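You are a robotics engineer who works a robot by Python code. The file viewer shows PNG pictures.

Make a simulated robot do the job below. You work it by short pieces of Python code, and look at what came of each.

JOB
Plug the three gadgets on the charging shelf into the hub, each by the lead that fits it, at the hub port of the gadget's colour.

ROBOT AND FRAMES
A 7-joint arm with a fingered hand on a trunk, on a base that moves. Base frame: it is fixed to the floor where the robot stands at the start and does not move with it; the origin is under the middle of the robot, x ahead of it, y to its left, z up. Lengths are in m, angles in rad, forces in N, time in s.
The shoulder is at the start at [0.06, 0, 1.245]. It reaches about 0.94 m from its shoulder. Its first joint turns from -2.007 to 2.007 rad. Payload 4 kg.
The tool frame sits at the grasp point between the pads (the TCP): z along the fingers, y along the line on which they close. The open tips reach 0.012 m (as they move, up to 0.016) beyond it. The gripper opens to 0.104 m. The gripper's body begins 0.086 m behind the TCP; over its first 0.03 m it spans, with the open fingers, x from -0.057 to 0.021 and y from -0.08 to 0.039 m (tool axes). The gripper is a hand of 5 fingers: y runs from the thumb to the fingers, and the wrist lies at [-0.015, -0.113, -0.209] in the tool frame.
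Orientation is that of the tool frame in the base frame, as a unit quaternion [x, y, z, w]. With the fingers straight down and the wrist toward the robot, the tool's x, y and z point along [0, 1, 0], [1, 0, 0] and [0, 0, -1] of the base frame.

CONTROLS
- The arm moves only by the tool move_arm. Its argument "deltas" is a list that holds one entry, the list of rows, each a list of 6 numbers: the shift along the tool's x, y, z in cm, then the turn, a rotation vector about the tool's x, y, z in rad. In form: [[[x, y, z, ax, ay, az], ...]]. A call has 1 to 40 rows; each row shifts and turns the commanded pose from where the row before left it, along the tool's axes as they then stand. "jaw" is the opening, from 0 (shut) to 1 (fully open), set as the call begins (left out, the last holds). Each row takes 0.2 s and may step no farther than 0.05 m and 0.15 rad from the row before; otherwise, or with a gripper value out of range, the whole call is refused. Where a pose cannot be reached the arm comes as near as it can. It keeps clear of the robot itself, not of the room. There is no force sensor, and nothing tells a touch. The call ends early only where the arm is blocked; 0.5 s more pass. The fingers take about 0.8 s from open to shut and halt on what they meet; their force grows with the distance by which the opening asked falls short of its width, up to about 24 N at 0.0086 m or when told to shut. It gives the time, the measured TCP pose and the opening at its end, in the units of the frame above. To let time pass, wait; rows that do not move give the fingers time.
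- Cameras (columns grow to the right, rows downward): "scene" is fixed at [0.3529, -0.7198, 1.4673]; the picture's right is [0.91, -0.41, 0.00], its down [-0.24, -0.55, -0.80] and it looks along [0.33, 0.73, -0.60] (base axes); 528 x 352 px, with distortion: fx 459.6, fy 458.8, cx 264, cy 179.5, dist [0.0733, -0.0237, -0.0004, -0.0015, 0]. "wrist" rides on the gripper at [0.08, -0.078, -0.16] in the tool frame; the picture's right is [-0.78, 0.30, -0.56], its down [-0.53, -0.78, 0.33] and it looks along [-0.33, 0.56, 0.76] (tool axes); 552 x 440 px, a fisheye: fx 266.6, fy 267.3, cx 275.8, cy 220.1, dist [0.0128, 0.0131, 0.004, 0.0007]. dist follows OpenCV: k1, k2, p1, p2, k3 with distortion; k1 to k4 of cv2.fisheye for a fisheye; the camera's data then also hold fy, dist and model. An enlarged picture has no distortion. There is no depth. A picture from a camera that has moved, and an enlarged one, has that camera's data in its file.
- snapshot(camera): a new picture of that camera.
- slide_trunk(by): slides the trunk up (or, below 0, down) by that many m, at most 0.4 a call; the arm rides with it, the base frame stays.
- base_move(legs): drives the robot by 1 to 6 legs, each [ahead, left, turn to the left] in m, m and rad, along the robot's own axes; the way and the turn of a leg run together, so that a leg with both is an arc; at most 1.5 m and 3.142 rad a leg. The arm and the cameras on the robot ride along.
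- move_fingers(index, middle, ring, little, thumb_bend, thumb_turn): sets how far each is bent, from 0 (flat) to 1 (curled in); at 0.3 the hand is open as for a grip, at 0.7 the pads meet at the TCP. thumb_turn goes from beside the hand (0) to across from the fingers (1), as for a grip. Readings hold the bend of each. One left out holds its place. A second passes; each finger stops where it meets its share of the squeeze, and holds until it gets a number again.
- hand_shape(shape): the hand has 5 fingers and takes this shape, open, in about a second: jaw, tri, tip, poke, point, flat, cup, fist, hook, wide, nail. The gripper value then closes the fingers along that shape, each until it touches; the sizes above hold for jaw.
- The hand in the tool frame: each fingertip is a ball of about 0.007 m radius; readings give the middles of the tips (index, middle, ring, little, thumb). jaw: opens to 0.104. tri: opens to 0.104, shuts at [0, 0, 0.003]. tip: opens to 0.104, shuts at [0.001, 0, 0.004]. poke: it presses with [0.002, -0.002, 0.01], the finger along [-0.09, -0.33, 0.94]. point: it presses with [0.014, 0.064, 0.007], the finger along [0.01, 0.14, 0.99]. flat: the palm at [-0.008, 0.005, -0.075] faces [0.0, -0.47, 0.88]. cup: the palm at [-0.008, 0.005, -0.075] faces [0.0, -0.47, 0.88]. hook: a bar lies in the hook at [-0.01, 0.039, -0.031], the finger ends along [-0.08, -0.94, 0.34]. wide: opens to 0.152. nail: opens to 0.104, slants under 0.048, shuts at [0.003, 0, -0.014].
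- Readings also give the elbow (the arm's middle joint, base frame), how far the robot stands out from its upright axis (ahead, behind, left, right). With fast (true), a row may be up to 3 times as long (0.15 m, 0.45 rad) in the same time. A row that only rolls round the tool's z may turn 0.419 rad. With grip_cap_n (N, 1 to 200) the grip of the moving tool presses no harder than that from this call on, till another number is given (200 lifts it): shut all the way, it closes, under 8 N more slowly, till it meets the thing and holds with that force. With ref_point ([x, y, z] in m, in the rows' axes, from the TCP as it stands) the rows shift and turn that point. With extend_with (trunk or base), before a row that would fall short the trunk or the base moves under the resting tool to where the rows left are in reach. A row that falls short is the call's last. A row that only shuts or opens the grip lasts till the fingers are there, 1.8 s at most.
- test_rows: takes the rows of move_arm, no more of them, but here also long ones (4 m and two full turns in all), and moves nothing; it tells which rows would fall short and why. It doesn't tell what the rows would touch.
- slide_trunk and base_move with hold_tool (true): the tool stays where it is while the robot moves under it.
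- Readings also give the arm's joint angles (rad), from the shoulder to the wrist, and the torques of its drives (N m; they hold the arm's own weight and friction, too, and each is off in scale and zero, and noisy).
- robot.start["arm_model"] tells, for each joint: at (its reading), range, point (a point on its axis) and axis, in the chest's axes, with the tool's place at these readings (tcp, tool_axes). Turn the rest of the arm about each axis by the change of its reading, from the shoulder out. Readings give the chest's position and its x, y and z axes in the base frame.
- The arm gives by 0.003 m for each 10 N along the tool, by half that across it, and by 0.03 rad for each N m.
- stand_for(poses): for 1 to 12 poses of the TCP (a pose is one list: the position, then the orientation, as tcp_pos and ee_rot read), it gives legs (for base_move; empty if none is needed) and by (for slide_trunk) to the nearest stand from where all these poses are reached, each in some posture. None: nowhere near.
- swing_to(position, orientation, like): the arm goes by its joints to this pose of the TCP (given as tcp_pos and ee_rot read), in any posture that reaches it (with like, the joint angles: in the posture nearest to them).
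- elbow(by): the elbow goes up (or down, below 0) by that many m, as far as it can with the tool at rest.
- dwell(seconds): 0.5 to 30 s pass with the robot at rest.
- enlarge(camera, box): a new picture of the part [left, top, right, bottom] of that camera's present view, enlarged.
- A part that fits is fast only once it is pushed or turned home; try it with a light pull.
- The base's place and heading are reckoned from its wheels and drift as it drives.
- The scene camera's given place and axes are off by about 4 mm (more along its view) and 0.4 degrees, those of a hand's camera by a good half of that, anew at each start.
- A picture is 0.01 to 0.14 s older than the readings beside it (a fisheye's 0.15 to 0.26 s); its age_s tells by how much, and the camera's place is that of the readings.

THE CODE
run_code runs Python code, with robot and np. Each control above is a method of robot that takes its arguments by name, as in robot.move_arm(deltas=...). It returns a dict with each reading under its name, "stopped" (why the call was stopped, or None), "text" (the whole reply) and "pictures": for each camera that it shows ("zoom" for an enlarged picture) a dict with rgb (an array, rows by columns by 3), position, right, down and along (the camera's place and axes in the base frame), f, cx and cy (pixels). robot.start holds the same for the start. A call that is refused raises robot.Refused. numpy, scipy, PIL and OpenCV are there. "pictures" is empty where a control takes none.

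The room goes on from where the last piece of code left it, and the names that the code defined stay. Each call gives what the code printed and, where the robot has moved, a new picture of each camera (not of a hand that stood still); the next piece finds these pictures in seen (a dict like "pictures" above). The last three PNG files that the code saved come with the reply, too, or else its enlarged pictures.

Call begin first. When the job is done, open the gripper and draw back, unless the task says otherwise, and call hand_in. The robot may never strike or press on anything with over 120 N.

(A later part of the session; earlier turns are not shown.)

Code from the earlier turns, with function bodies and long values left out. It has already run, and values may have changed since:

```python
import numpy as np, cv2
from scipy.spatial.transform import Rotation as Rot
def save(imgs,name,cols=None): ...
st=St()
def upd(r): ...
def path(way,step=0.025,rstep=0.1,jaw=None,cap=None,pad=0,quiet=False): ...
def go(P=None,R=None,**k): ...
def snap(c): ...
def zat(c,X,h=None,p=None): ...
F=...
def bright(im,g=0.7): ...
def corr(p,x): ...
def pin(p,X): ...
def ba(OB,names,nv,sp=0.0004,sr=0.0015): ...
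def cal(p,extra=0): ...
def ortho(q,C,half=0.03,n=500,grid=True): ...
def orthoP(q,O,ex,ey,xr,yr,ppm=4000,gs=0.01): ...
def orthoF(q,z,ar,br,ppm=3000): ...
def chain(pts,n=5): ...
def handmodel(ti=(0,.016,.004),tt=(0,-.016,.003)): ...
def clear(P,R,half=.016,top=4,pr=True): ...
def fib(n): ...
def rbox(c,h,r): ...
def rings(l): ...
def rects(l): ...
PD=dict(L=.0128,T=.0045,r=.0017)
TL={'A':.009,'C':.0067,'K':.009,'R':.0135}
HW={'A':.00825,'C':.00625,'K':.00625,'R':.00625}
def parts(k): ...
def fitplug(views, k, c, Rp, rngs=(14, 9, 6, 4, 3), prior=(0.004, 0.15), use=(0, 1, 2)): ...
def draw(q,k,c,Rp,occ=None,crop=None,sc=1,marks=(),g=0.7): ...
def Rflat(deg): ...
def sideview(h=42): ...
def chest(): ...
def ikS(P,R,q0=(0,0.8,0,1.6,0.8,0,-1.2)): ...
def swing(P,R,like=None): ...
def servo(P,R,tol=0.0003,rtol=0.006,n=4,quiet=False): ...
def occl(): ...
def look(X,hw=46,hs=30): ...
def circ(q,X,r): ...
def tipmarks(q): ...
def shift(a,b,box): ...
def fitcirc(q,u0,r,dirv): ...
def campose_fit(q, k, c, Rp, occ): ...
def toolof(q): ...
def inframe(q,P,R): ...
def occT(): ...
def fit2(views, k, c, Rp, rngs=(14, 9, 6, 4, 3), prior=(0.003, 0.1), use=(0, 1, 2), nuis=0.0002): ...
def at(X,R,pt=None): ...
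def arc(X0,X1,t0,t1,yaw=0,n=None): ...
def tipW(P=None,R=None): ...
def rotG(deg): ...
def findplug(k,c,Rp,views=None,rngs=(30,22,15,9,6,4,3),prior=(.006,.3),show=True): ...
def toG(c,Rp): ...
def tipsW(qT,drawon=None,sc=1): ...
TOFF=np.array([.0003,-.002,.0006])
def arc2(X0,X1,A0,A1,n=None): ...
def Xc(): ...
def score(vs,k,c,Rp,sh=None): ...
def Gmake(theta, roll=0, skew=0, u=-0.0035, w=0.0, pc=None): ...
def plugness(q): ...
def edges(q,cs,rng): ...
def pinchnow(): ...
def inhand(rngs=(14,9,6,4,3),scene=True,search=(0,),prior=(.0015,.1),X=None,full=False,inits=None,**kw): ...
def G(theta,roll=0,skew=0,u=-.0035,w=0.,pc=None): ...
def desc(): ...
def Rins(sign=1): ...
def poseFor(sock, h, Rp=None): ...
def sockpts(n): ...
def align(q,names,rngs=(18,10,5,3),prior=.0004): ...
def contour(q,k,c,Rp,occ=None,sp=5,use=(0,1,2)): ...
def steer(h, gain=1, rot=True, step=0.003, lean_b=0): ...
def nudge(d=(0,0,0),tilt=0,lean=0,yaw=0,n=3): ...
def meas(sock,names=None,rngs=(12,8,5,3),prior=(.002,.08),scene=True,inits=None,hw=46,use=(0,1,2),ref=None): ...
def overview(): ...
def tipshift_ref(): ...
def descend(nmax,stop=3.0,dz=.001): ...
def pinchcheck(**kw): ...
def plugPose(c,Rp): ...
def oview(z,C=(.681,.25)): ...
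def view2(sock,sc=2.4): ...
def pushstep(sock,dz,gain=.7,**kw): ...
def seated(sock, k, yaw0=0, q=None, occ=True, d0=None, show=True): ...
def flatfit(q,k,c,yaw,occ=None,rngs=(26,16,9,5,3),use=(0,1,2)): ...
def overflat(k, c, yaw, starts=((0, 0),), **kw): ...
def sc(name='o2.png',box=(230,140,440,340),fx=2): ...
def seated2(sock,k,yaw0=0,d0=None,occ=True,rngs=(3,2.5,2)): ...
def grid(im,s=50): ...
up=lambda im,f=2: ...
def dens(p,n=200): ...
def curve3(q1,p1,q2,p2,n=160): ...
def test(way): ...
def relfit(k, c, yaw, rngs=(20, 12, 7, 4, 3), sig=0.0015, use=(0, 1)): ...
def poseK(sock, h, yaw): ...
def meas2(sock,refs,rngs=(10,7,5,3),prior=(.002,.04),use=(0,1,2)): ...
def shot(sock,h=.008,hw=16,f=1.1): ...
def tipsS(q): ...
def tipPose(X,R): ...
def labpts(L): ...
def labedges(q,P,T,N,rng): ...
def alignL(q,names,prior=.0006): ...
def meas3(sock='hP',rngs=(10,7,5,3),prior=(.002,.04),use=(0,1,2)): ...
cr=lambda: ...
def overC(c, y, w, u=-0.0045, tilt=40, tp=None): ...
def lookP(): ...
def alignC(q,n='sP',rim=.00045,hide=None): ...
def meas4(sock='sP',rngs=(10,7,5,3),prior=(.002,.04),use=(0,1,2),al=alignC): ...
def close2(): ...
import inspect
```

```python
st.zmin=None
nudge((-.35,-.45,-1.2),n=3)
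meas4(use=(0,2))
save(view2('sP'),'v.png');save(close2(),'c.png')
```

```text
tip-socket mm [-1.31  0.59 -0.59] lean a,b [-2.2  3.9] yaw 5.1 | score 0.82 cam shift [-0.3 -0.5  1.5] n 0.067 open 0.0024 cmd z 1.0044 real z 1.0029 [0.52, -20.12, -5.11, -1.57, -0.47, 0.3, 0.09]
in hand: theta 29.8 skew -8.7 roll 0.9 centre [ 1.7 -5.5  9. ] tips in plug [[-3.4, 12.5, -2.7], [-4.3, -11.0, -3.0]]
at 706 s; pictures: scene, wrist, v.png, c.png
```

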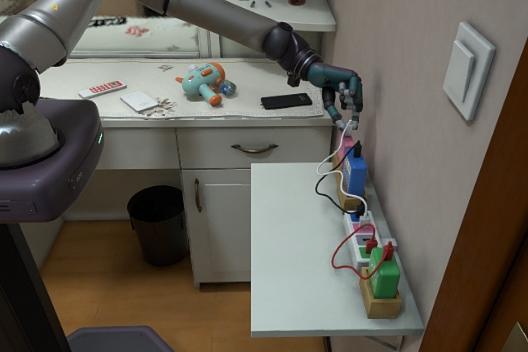

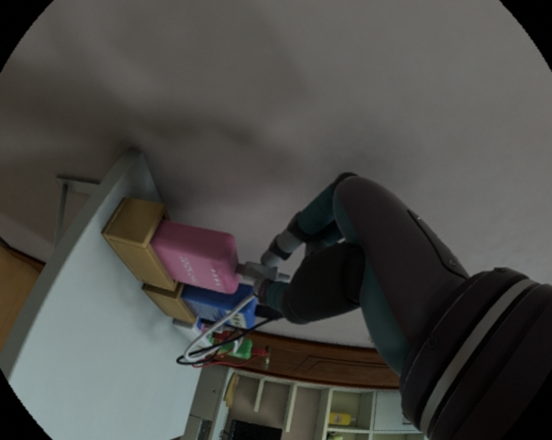

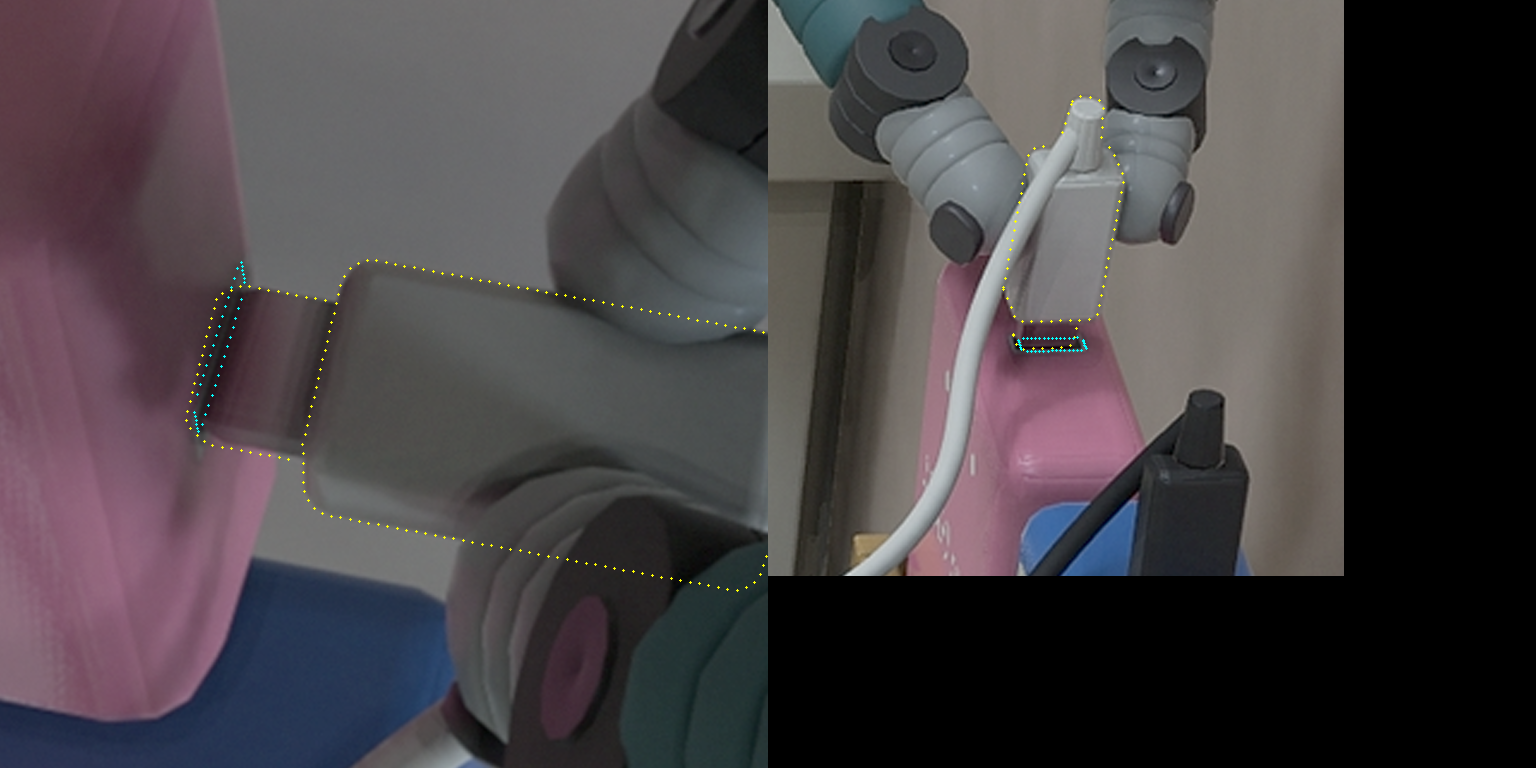

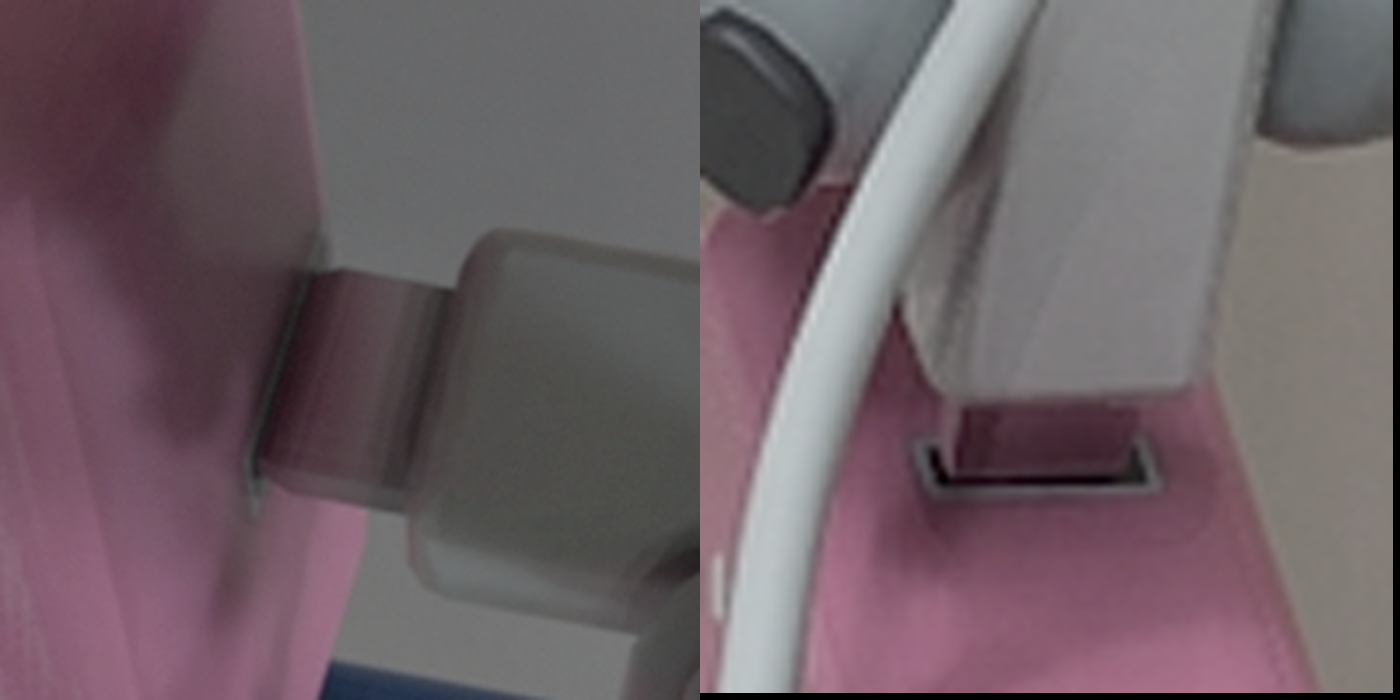

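```python
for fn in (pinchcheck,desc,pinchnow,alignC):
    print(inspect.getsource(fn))
print(st.r['text'])
print(PD)
meas4(use=(0,2))
qw,qs=st.vsW
save([up(bright(qw['rgb']),1.7),up(bright(qs['rgb']),1.7)],'c.png')
```

```text
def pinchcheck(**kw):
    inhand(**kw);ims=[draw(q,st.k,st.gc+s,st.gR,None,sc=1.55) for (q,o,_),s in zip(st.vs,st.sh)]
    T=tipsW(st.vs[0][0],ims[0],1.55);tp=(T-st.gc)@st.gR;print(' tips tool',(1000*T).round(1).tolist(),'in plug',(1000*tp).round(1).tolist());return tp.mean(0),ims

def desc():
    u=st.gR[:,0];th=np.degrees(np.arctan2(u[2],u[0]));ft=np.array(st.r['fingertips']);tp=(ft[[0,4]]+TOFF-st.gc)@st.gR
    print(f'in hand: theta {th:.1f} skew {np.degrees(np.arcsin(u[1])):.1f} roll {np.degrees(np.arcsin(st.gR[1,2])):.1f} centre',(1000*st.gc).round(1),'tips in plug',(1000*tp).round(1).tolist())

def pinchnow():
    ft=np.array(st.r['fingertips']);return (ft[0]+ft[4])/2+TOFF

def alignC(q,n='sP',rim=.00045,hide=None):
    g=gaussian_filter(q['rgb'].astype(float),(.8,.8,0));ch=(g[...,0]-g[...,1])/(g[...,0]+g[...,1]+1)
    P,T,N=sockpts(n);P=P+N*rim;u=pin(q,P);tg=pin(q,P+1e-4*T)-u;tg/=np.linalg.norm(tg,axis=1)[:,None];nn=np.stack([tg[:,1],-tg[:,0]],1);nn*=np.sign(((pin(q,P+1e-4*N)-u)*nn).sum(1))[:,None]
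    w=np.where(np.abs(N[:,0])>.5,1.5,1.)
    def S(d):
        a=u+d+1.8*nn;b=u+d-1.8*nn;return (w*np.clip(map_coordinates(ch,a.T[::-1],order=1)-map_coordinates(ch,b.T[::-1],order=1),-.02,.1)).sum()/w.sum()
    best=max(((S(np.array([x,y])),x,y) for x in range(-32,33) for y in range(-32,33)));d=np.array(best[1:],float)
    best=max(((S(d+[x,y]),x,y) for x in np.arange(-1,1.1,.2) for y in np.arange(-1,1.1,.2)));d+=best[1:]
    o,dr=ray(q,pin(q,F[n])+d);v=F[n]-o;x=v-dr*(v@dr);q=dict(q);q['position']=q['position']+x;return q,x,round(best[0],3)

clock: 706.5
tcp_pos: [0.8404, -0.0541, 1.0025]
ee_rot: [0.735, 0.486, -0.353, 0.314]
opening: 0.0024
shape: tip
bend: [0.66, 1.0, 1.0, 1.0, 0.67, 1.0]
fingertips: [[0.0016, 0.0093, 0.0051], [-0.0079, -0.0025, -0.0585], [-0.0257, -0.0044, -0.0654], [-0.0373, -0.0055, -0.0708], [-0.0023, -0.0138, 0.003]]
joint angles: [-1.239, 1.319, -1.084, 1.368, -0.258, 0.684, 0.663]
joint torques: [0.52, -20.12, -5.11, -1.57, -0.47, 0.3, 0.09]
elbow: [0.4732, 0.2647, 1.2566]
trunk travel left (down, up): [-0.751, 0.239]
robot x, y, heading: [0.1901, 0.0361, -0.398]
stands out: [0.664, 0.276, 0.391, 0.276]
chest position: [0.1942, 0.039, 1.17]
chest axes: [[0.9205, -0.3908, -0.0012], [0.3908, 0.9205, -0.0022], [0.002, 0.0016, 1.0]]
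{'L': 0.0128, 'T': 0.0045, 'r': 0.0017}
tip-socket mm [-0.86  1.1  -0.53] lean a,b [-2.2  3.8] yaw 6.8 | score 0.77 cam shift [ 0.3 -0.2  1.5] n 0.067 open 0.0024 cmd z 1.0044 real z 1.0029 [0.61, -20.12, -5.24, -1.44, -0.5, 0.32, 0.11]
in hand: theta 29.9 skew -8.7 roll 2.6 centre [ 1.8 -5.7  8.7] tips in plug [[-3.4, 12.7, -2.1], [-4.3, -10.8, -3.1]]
at 707 s; pictures: scene, wrist, c.png
```

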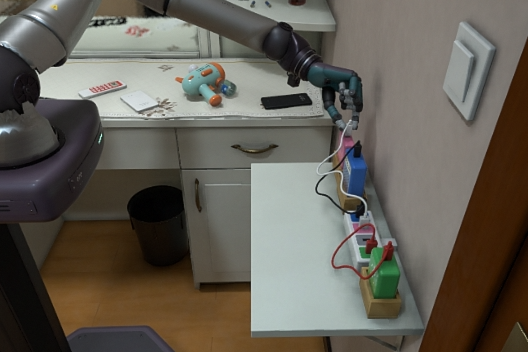

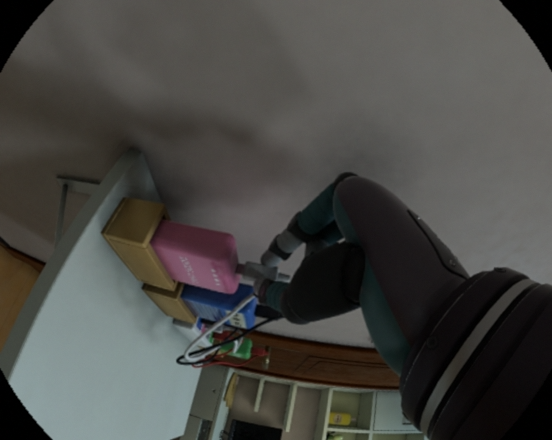

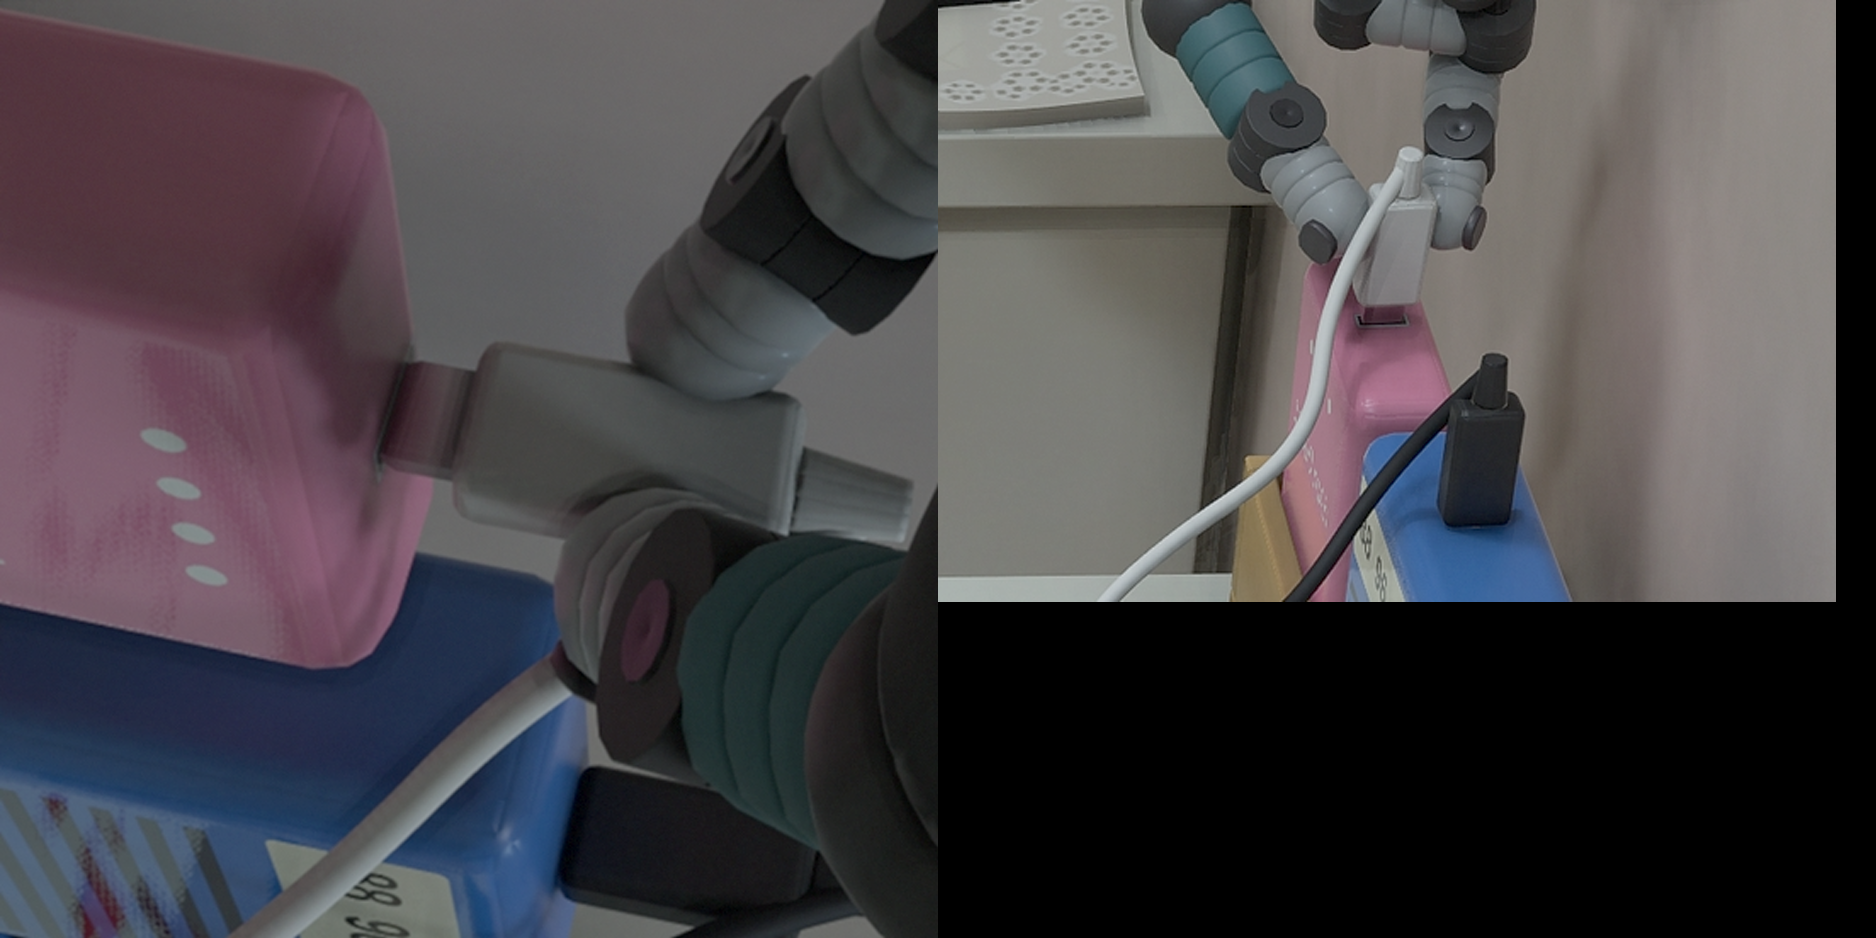

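```python
def sep():
    ft=np.array(st.r['fingertips']);return round(1000*np.linalg.norm(ft[0]-ft[4]),1)
P0=st.P+st.R@pinchnow()
nudge((0,.3,-1.5),lean=1.5,n=4)
meas4(use=(0,2));print('sep',sep(),'pinch moved',(1000*(st.P+st.R@pinchnow()-P0)).round(2))
save(view2('sP'),'v.png');save(close2(),'c.png')
```

```text
tip-socket mm [ 1.5   1.14 -0.89] lean a,b [-3.6  5.3] yaw 5.9 | score 0.70 cam shift [1.5 0.2 2.5] n 0.061 open 0.0024 cmd z 1.0030 real z 1.0023 [0.79, -19.29, -4.7, -1.09, -0.18, 0.27, 0.16]
in hand: theta 28.0 skew -11.6 roll 1.1 centre [ 0.7 -4.9 10.1] tips in plug [[-3.4, 11.8, -4.2], [-3.0, -10.0, -4.6]]
sep 21.8 pinch moved [ 0.16  1.65 -1.  ]
at 709 s; pictures: scene, wrist, v.png, c.png
```

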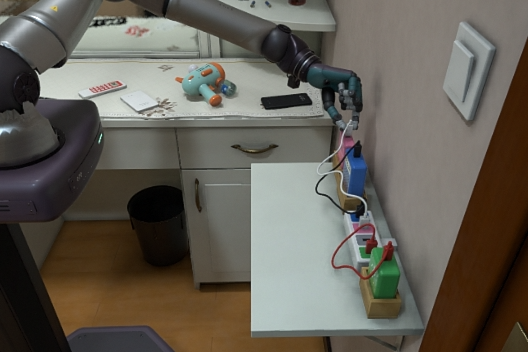

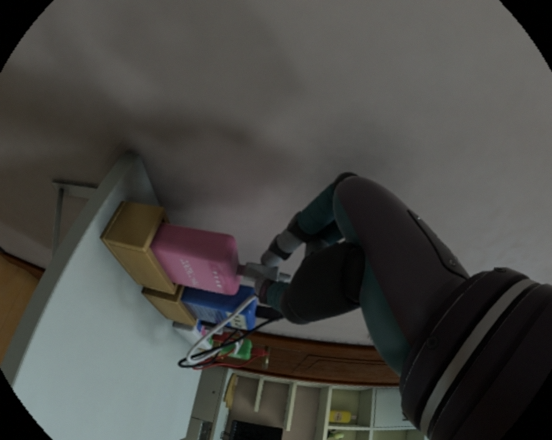

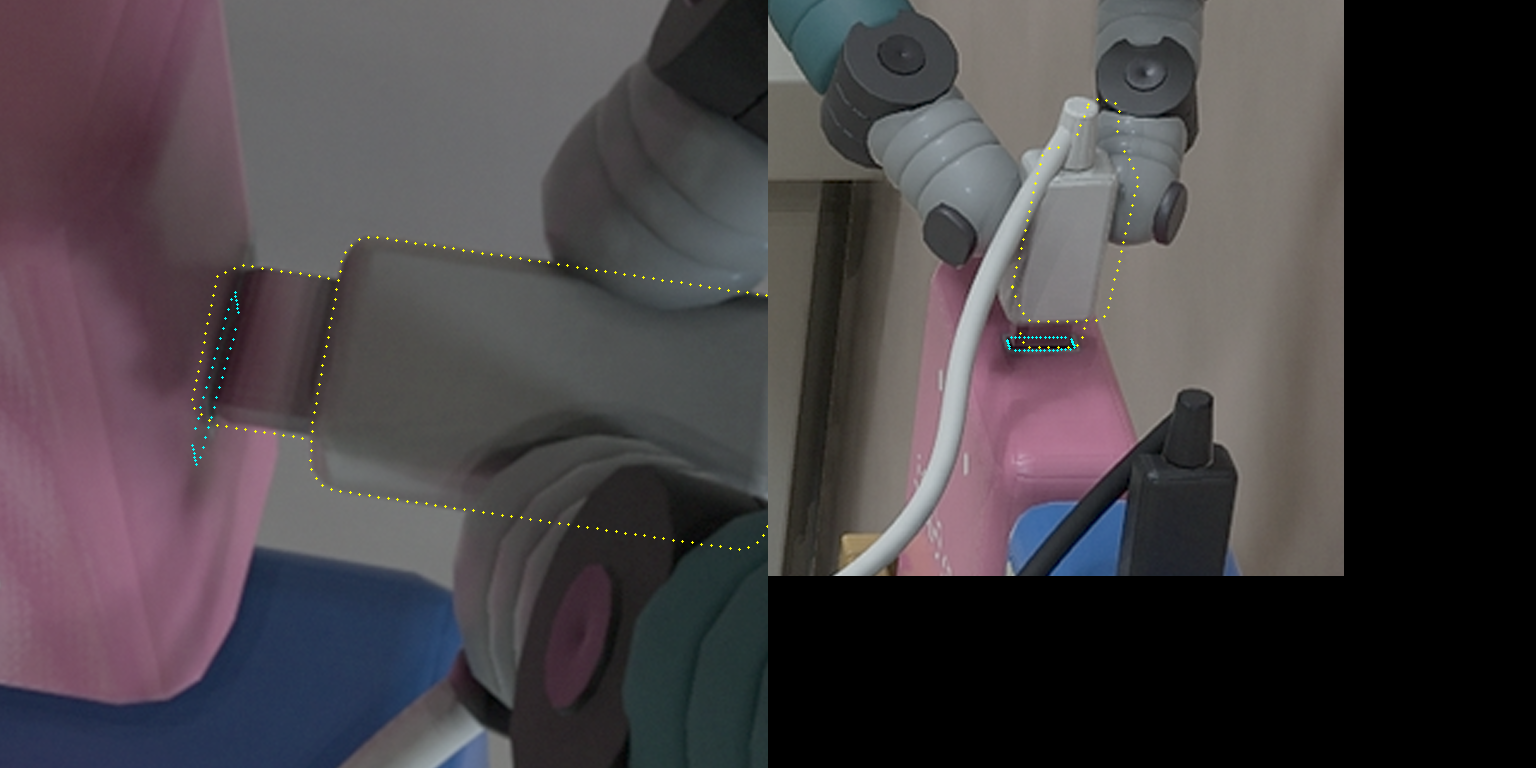

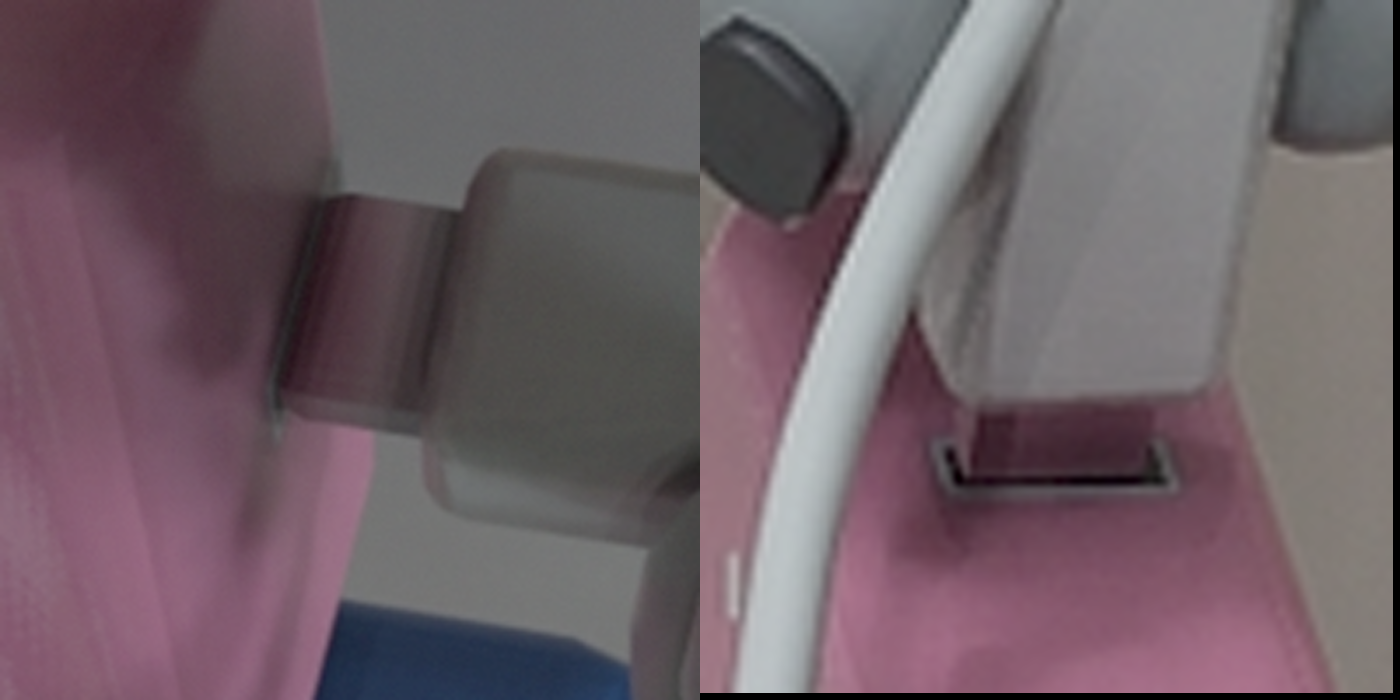

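```python
nudge((0,0,7),n=3)
print('sep',sep(),st.r['joint torques'])
go(st.cP+[0,0,.011],st.cR,step=.006,cap=6,pad=1,quiet=True)
print('sep',sep(),st.r['joint torques'])
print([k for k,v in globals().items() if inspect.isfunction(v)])
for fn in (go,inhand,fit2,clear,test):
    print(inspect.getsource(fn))
print(TL, {k:globals()[k] for k in ('PW','TW','TT') if k in globals()})
```

```text
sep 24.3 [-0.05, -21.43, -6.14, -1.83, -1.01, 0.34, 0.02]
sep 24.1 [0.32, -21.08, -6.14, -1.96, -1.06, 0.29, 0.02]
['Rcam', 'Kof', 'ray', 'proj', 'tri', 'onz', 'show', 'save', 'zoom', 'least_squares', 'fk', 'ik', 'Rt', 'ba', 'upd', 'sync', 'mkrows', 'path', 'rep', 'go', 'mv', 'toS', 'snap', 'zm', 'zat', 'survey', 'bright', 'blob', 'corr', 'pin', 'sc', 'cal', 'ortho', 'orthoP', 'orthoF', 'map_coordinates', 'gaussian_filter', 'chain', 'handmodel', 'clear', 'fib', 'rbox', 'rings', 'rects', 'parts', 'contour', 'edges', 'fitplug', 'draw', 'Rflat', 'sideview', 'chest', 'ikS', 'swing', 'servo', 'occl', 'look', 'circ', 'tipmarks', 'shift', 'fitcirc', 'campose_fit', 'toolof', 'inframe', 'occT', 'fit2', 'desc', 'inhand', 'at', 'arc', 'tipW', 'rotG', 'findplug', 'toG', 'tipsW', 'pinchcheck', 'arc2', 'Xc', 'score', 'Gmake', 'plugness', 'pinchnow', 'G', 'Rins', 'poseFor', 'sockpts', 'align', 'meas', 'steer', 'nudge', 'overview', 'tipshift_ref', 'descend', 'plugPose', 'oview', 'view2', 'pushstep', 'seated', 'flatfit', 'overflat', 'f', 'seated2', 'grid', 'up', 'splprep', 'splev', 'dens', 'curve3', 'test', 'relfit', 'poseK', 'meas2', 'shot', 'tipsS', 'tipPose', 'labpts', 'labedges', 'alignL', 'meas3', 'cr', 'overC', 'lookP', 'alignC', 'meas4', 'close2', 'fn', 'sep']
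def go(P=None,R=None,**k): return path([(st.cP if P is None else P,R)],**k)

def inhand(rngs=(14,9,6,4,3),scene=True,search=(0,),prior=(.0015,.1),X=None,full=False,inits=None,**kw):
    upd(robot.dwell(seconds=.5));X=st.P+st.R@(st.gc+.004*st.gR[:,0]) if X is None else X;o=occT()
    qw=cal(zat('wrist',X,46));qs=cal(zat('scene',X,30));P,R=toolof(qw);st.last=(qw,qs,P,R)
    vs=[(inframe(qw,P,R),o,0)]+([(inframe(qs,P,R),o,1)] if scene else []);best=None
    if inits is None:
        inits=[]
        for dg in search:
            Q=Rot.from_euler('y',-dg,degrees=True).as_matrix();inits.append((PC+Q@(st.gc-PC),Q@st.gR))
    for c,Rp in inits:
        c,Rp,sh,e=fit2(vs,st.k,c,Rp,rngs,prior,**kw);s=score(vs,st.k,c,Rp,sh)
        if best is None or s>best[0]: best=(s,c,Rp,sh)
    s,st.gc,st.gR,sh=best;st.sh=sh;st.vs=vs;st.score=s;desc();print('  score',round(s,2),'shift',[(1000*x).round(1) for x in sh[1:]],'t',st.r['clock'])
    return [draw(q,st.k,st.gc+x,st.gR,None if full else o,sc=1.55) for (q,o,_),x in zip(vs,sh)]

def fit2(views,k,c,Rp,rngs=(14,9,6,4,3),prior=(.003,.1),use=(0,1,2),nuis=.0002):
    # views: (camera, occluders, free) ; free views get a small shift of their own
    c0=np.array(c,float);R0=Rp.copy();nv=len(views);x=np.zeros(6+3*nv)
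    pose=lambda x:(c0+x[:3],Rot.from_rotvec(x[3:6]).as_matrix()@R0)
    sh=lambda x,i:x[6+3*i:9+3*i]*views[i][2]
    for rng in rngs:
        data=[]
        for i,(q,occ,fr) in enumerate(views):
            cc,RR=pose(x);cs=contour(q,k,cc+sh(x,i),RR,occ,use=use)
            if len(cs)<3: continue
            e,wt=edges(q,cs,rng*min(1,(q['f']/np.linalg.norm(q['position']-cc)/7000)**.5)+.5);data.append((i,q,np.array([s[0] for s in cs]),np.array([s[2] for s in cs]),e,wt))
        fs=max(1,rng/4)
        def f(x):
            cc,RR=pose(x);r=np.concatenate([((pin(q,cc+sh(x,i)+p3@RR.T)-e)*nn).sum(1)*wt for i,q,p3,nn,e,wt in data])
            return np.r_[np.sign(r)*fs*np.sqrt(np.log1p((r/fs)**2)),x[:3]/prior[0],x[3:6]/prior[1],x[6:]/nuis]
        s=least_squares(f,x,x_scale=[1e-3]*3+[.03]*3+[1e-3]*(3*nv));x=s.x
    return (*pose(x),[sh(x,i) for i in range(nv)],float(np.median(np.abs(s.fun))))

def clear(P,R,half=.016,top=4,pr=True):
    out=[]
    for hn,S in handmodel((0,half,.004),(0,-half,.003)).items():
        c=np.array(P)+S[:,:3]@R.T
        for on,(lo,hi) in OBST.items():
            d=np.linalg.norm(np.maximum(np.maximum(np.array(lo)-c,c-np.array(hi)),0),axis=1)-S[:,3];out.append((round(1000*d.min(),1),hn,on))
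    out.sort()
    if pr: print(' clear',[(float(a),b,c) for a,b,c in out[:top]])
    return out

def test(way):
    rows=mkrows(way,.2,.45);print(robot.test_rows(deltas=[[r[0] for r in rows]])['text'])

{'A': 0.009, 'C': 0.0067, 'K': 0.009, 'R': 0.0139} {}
at 710 s; pictures: scene, wrist
```

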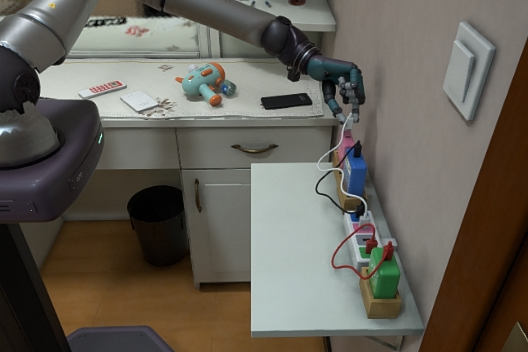

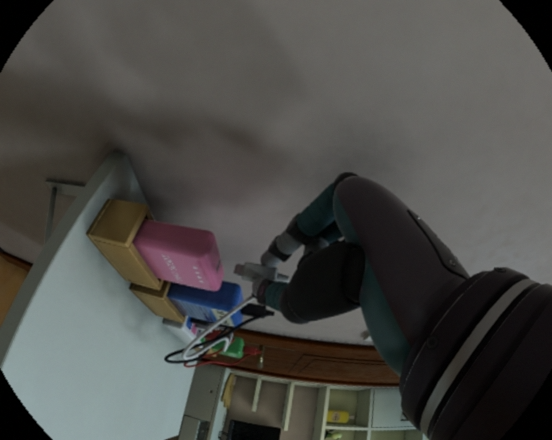

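```python
st.zmin=None
tp,ims=pinchcheck(search=(0,6),inits=None)
print('sep',sep())
save(ims,'c.png')
print(TOFF)
```

```text
in hand: theta 33.1 skew -7.2 roll -7.1 centre [ 1.3 -5.2 11.6] tips in plug [[-4.3, 11.8, -6.0], [-3.9, -12.2, -3.0]]
  score 0.76 shift [array([-0.1,  0.2, -0.2])] t 710.9
 tips tool [[0.7, 6.7, 6.5], [-0.9, -16.3, 4.8]] in plug [[-4.8, 10.8, -5.3], [-4.1, -12.2, -2.9]]
sep 24.1
[ 0.0003 -0.002   0.0006]
at 711 s; pictures: scene, wrist, c.png
```

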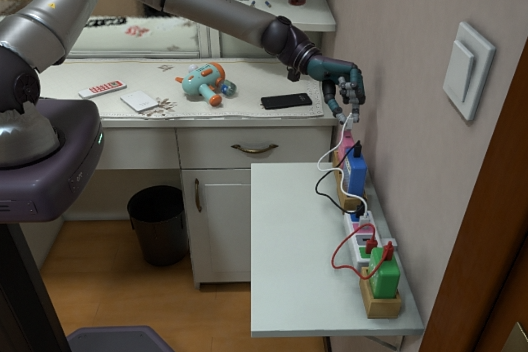

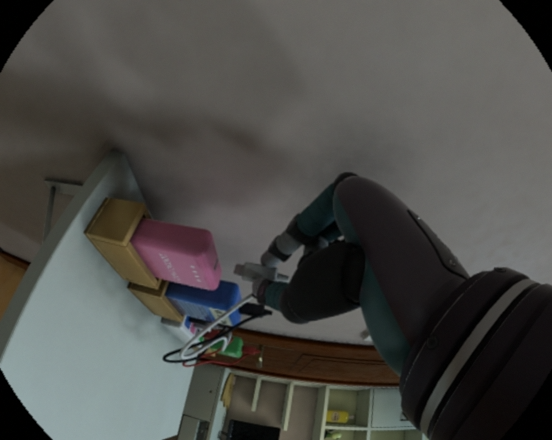

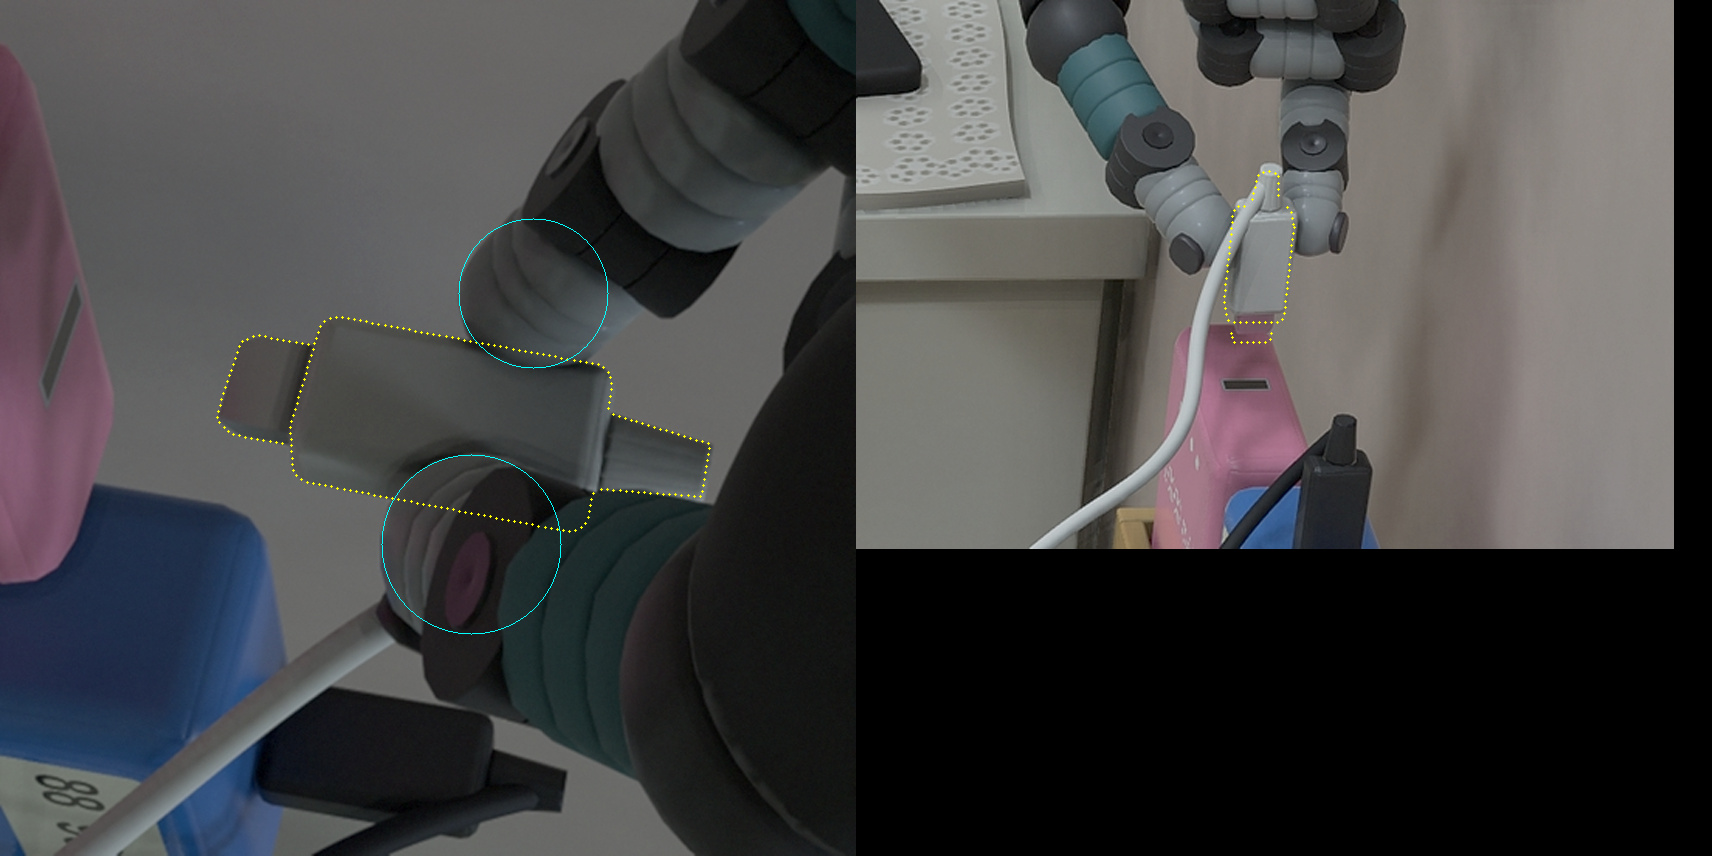

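```python
st.col='black';im0=seated2('sB','K',occ=False);st.col='white'
# in-hand pose from the last good free-air fit
c_now=st.cP+st.cR@st.gc;u=st.cR@st.gR[:,0];print('plug centre',c_now.round(4),'axis',u.round(3),'v',(st.cR@st.gR[:,1]).round(3), 'cmd-real',(1000*(st.cP-st.P)).round(1))
Rn=Rot.from_rotvec(np.radians([0,1.5,0])).as_matrix()@st.cR
u=Rn@st.gR[:,0];print('axis after',u.round(3))
ct=np.array([F['sB'][0],F['sB'][1]+.009+.006,F['sB'][2]+.0195+.0035]);Pn=ct-Rn@st.gc+[0,0,.0017]
clear(Pn,Rn,half=.012,top=6);print((Pn-st.cP).round(4));test([(Pn,Rn)])
print(HW)
save([im0],'c.png')
```

```text
sB: depth 9.38 of 9.0 mm, yaw 2.5, lean [-0.3 -0.2]
plug centre [0.7925 0.2697 1.0127] axis [ 0.014  0.017 -1.   ] v [ 0.998 -0.056  0.013] cmd-real [0.6 1.2 2.5]
axis after [-0.012  0.017 -1.   ]
 clear [(8.8, 'thumb', 'kB'), (12.4, 'index', 'kB'), (16.7, 'mid', 'wall'), (19.7, 'index', 'wall'), (22.2, 'thumb', 'blue'), (24.7, 'index', 'blue')]
[-0.0011 -0.0741  0.0008]
every row is in reach
fingertips at the last pose, as now bent (base frame): [[0.817, -0.127, 1.017], [0.815, -0.081, 1.057], [0.81, -0.082, 1.073], [0.807, -0.083, 1.086], [0.795, -0.12, 1.017]]
{'A': 0.00825, 'C': 0.00625, 'K': 0.00625, 'R': 0.00625}
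at 711 s; pictures: scene, wrist, c.png
```

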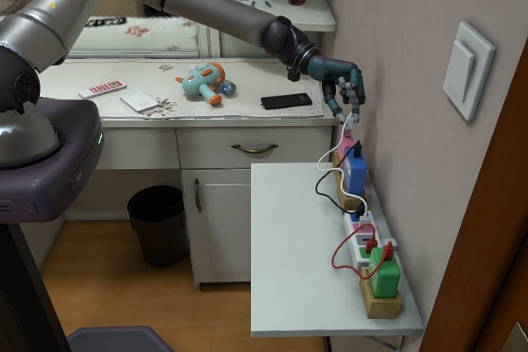

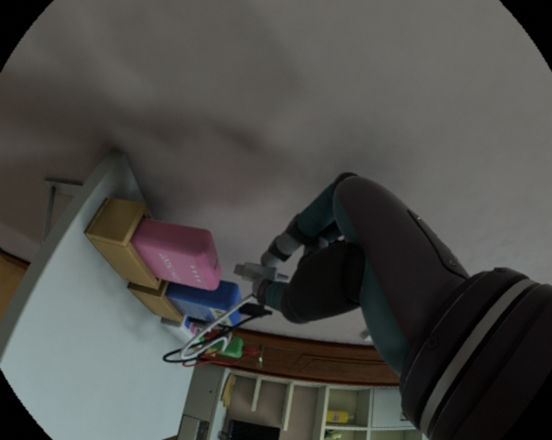

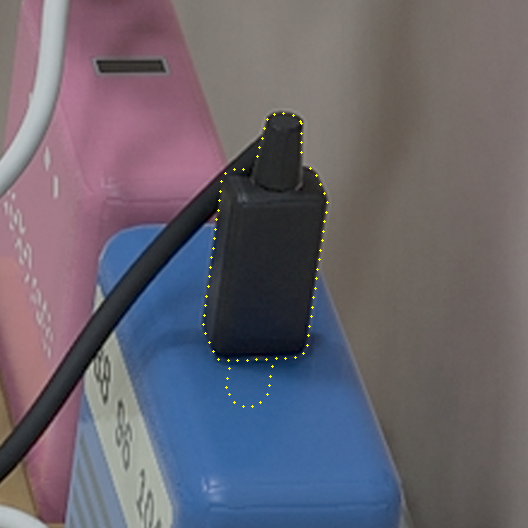

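```python
Rn=Rot.from_rotvec(np.radians([0,.7,1.5])).as_matrix()@st.cR
Pn=ct-Rn@st.gc+[0,0.0005,.0022]
path([(st.cP+[0,-.01,.004],st.cR),(Pn+[0,.008,.003],Rn),(Pn,Rn)],step=.015,pad=1,quiet=True)
def lookV(fit=True):
    upd(robot.dwell(seconds=.5));X=st.P+st.R@(st.gc+.004*st.gR[:,0])
    qw=cal(zat('wrist',X+[0,-.003,0],46));qs=cal(zat('scene',F['sB']+[0,.004,.018],30));P,R=toolof(qw);o=occT()
    if fit:
        c,Rp,sh,e=fit2([(inframe(qw,P,R),o,0)],st.k,st.gc,st.gR,(10,7,5,3),(.002,.04),use=(0,1,2));st.gc,st.gR=c,Rp;desc()
    c=P+R@st.gc;Rp=R@st.gR
    print('centre-kB mm',(1000*(c-F['sB']-[0,0,.0128])).round(1),'axis',np.degrees(Rp[:2,0]).round(1),'sep',sep(),'cmd-real',(1000*(st.cP-P)).round(1),st.r['joint torques'])
    kc=F['sB']+[0,0,.0128];kR=Rflat(2.5)@Rins()
    a=up(bright(qw['rgb']),1.6);b=up(bright(qs['rgb']),1.9)
    for im,q,s in((a,qw,1.6),(b,qs,1.9)):
        for k,cc,RR,col in((st.k,c,Rp,(255,255,0)),('K',kc,kR,(0,255,255))):
            cs=contour(q,k,cc,RR,None,use=(0,2))
            for p in pin(q,cc+np.array([x[0] for x in cs])@RR.T)[::2]: cv2.circle(im,tuple(np.round((p+.5)*s-.5).astype(int)),1,col,-1)
    save([a,b],'c.png');st.qV=(qw,qs)
lookV()
```

```text
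in hand: theta 32.3 skew -7.3 roll -7.2 centre [ 1.6 -5.5 10.8] tips in plug [[-4.2, 12.2, -5.4], [-3.7, -11.7, -2.3]]
centre-kB mm [-2.2 15.3 11.1] axis [0.  1.7] sep 24.1 cmd-real [1.8 0.9 1.5] [0.48, -19.36, -6.18, -1.95, -0.62, 0.25, 0.09]
at 715 s; pictures: scene, wrist
```

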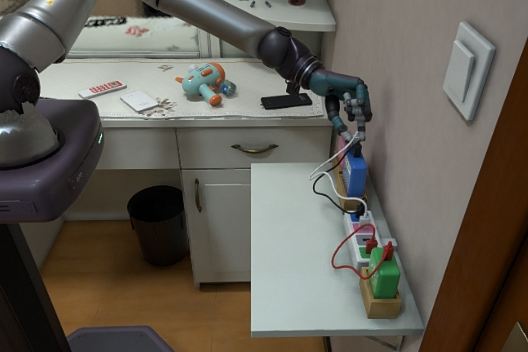

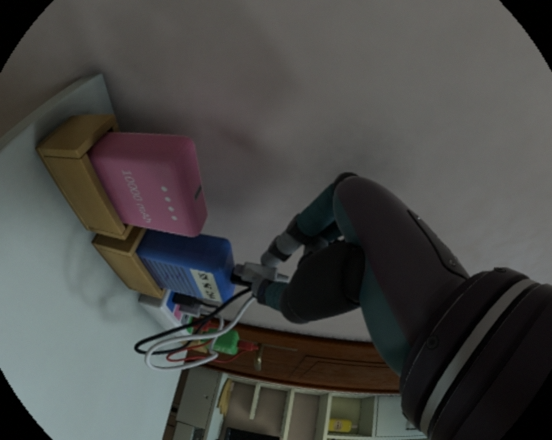

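```python
from PIL import Image
def shrink(n='c.png',w=1800):
    im=Image.open(n)
    if im.width>w: im.resize((w,int(im.height*w/im.width)),Image.LANCZOS).save(n)
    else: im.save(n)
shrink()
```

```text
at 715 s; pictures: c.png
```

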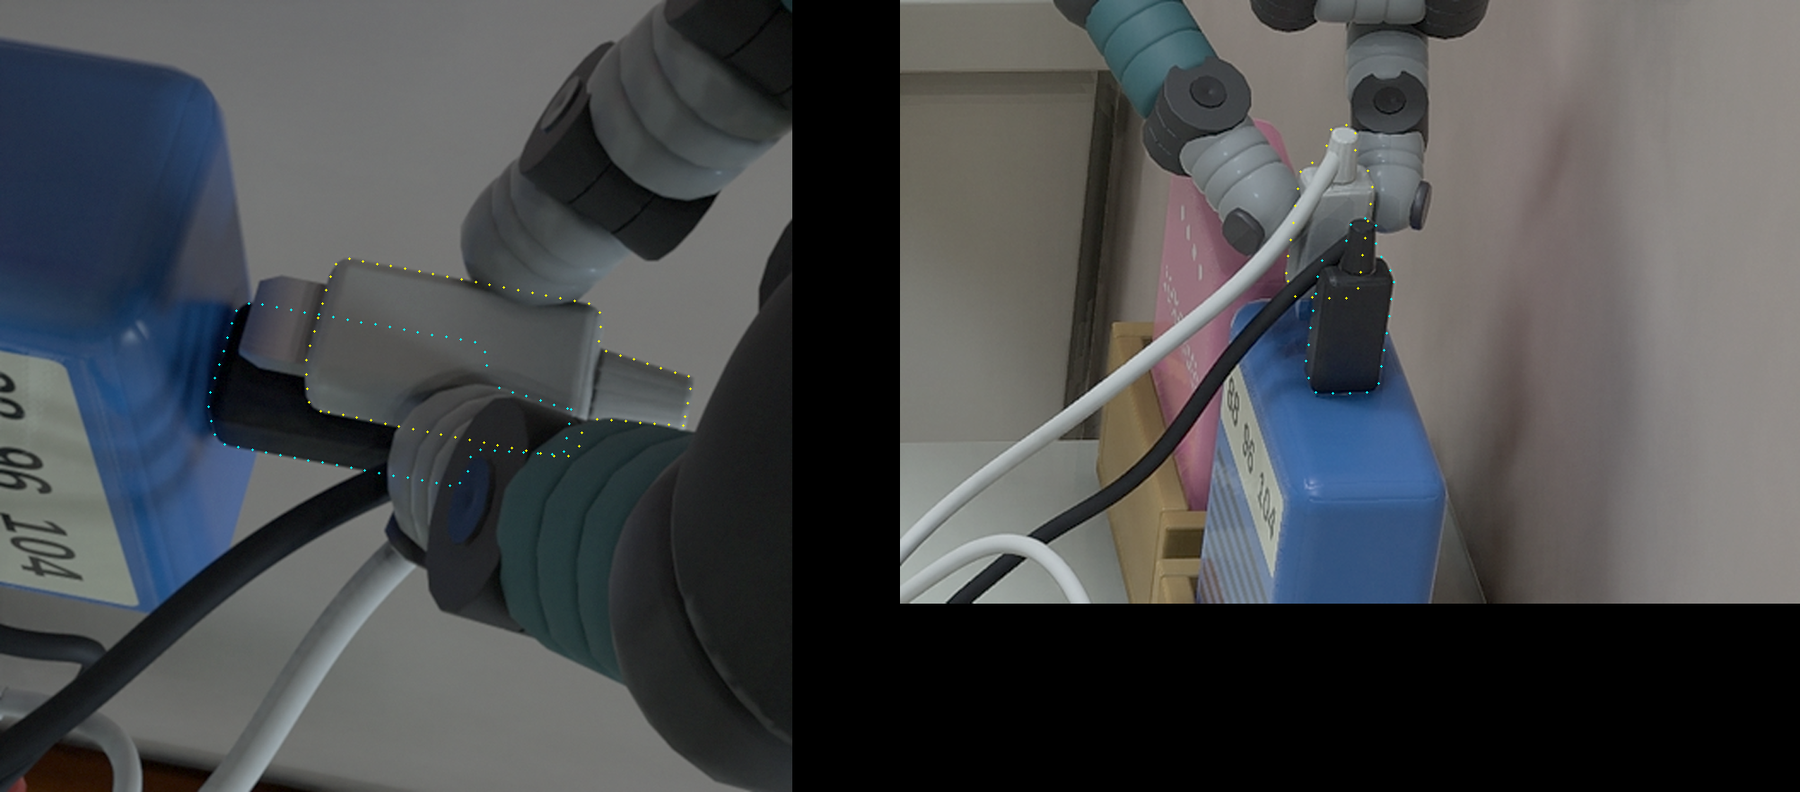

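```python
nudge((1.5,-5.2,-3.9),n=4)
lookV();shrink()
```

```text
in hand: theta 28.2 skew -8.8 roll -8.5 centre [ 1.2 -5.1 11.5] tips in plug [[-4.2, 11.5, -6.6], [-3.1, -12.4, -3.1]]
centre-kB mm [-0.8  9.3  6. ] axis [-1.7  5.5] sep 24.1 cmd-real [2.3 1.  2.6] [0.24, -19.24, -6.16, -1.96, -0.61, 0.27, 0.08]
at 721 s; pictures: scene, wrist, c.png
```

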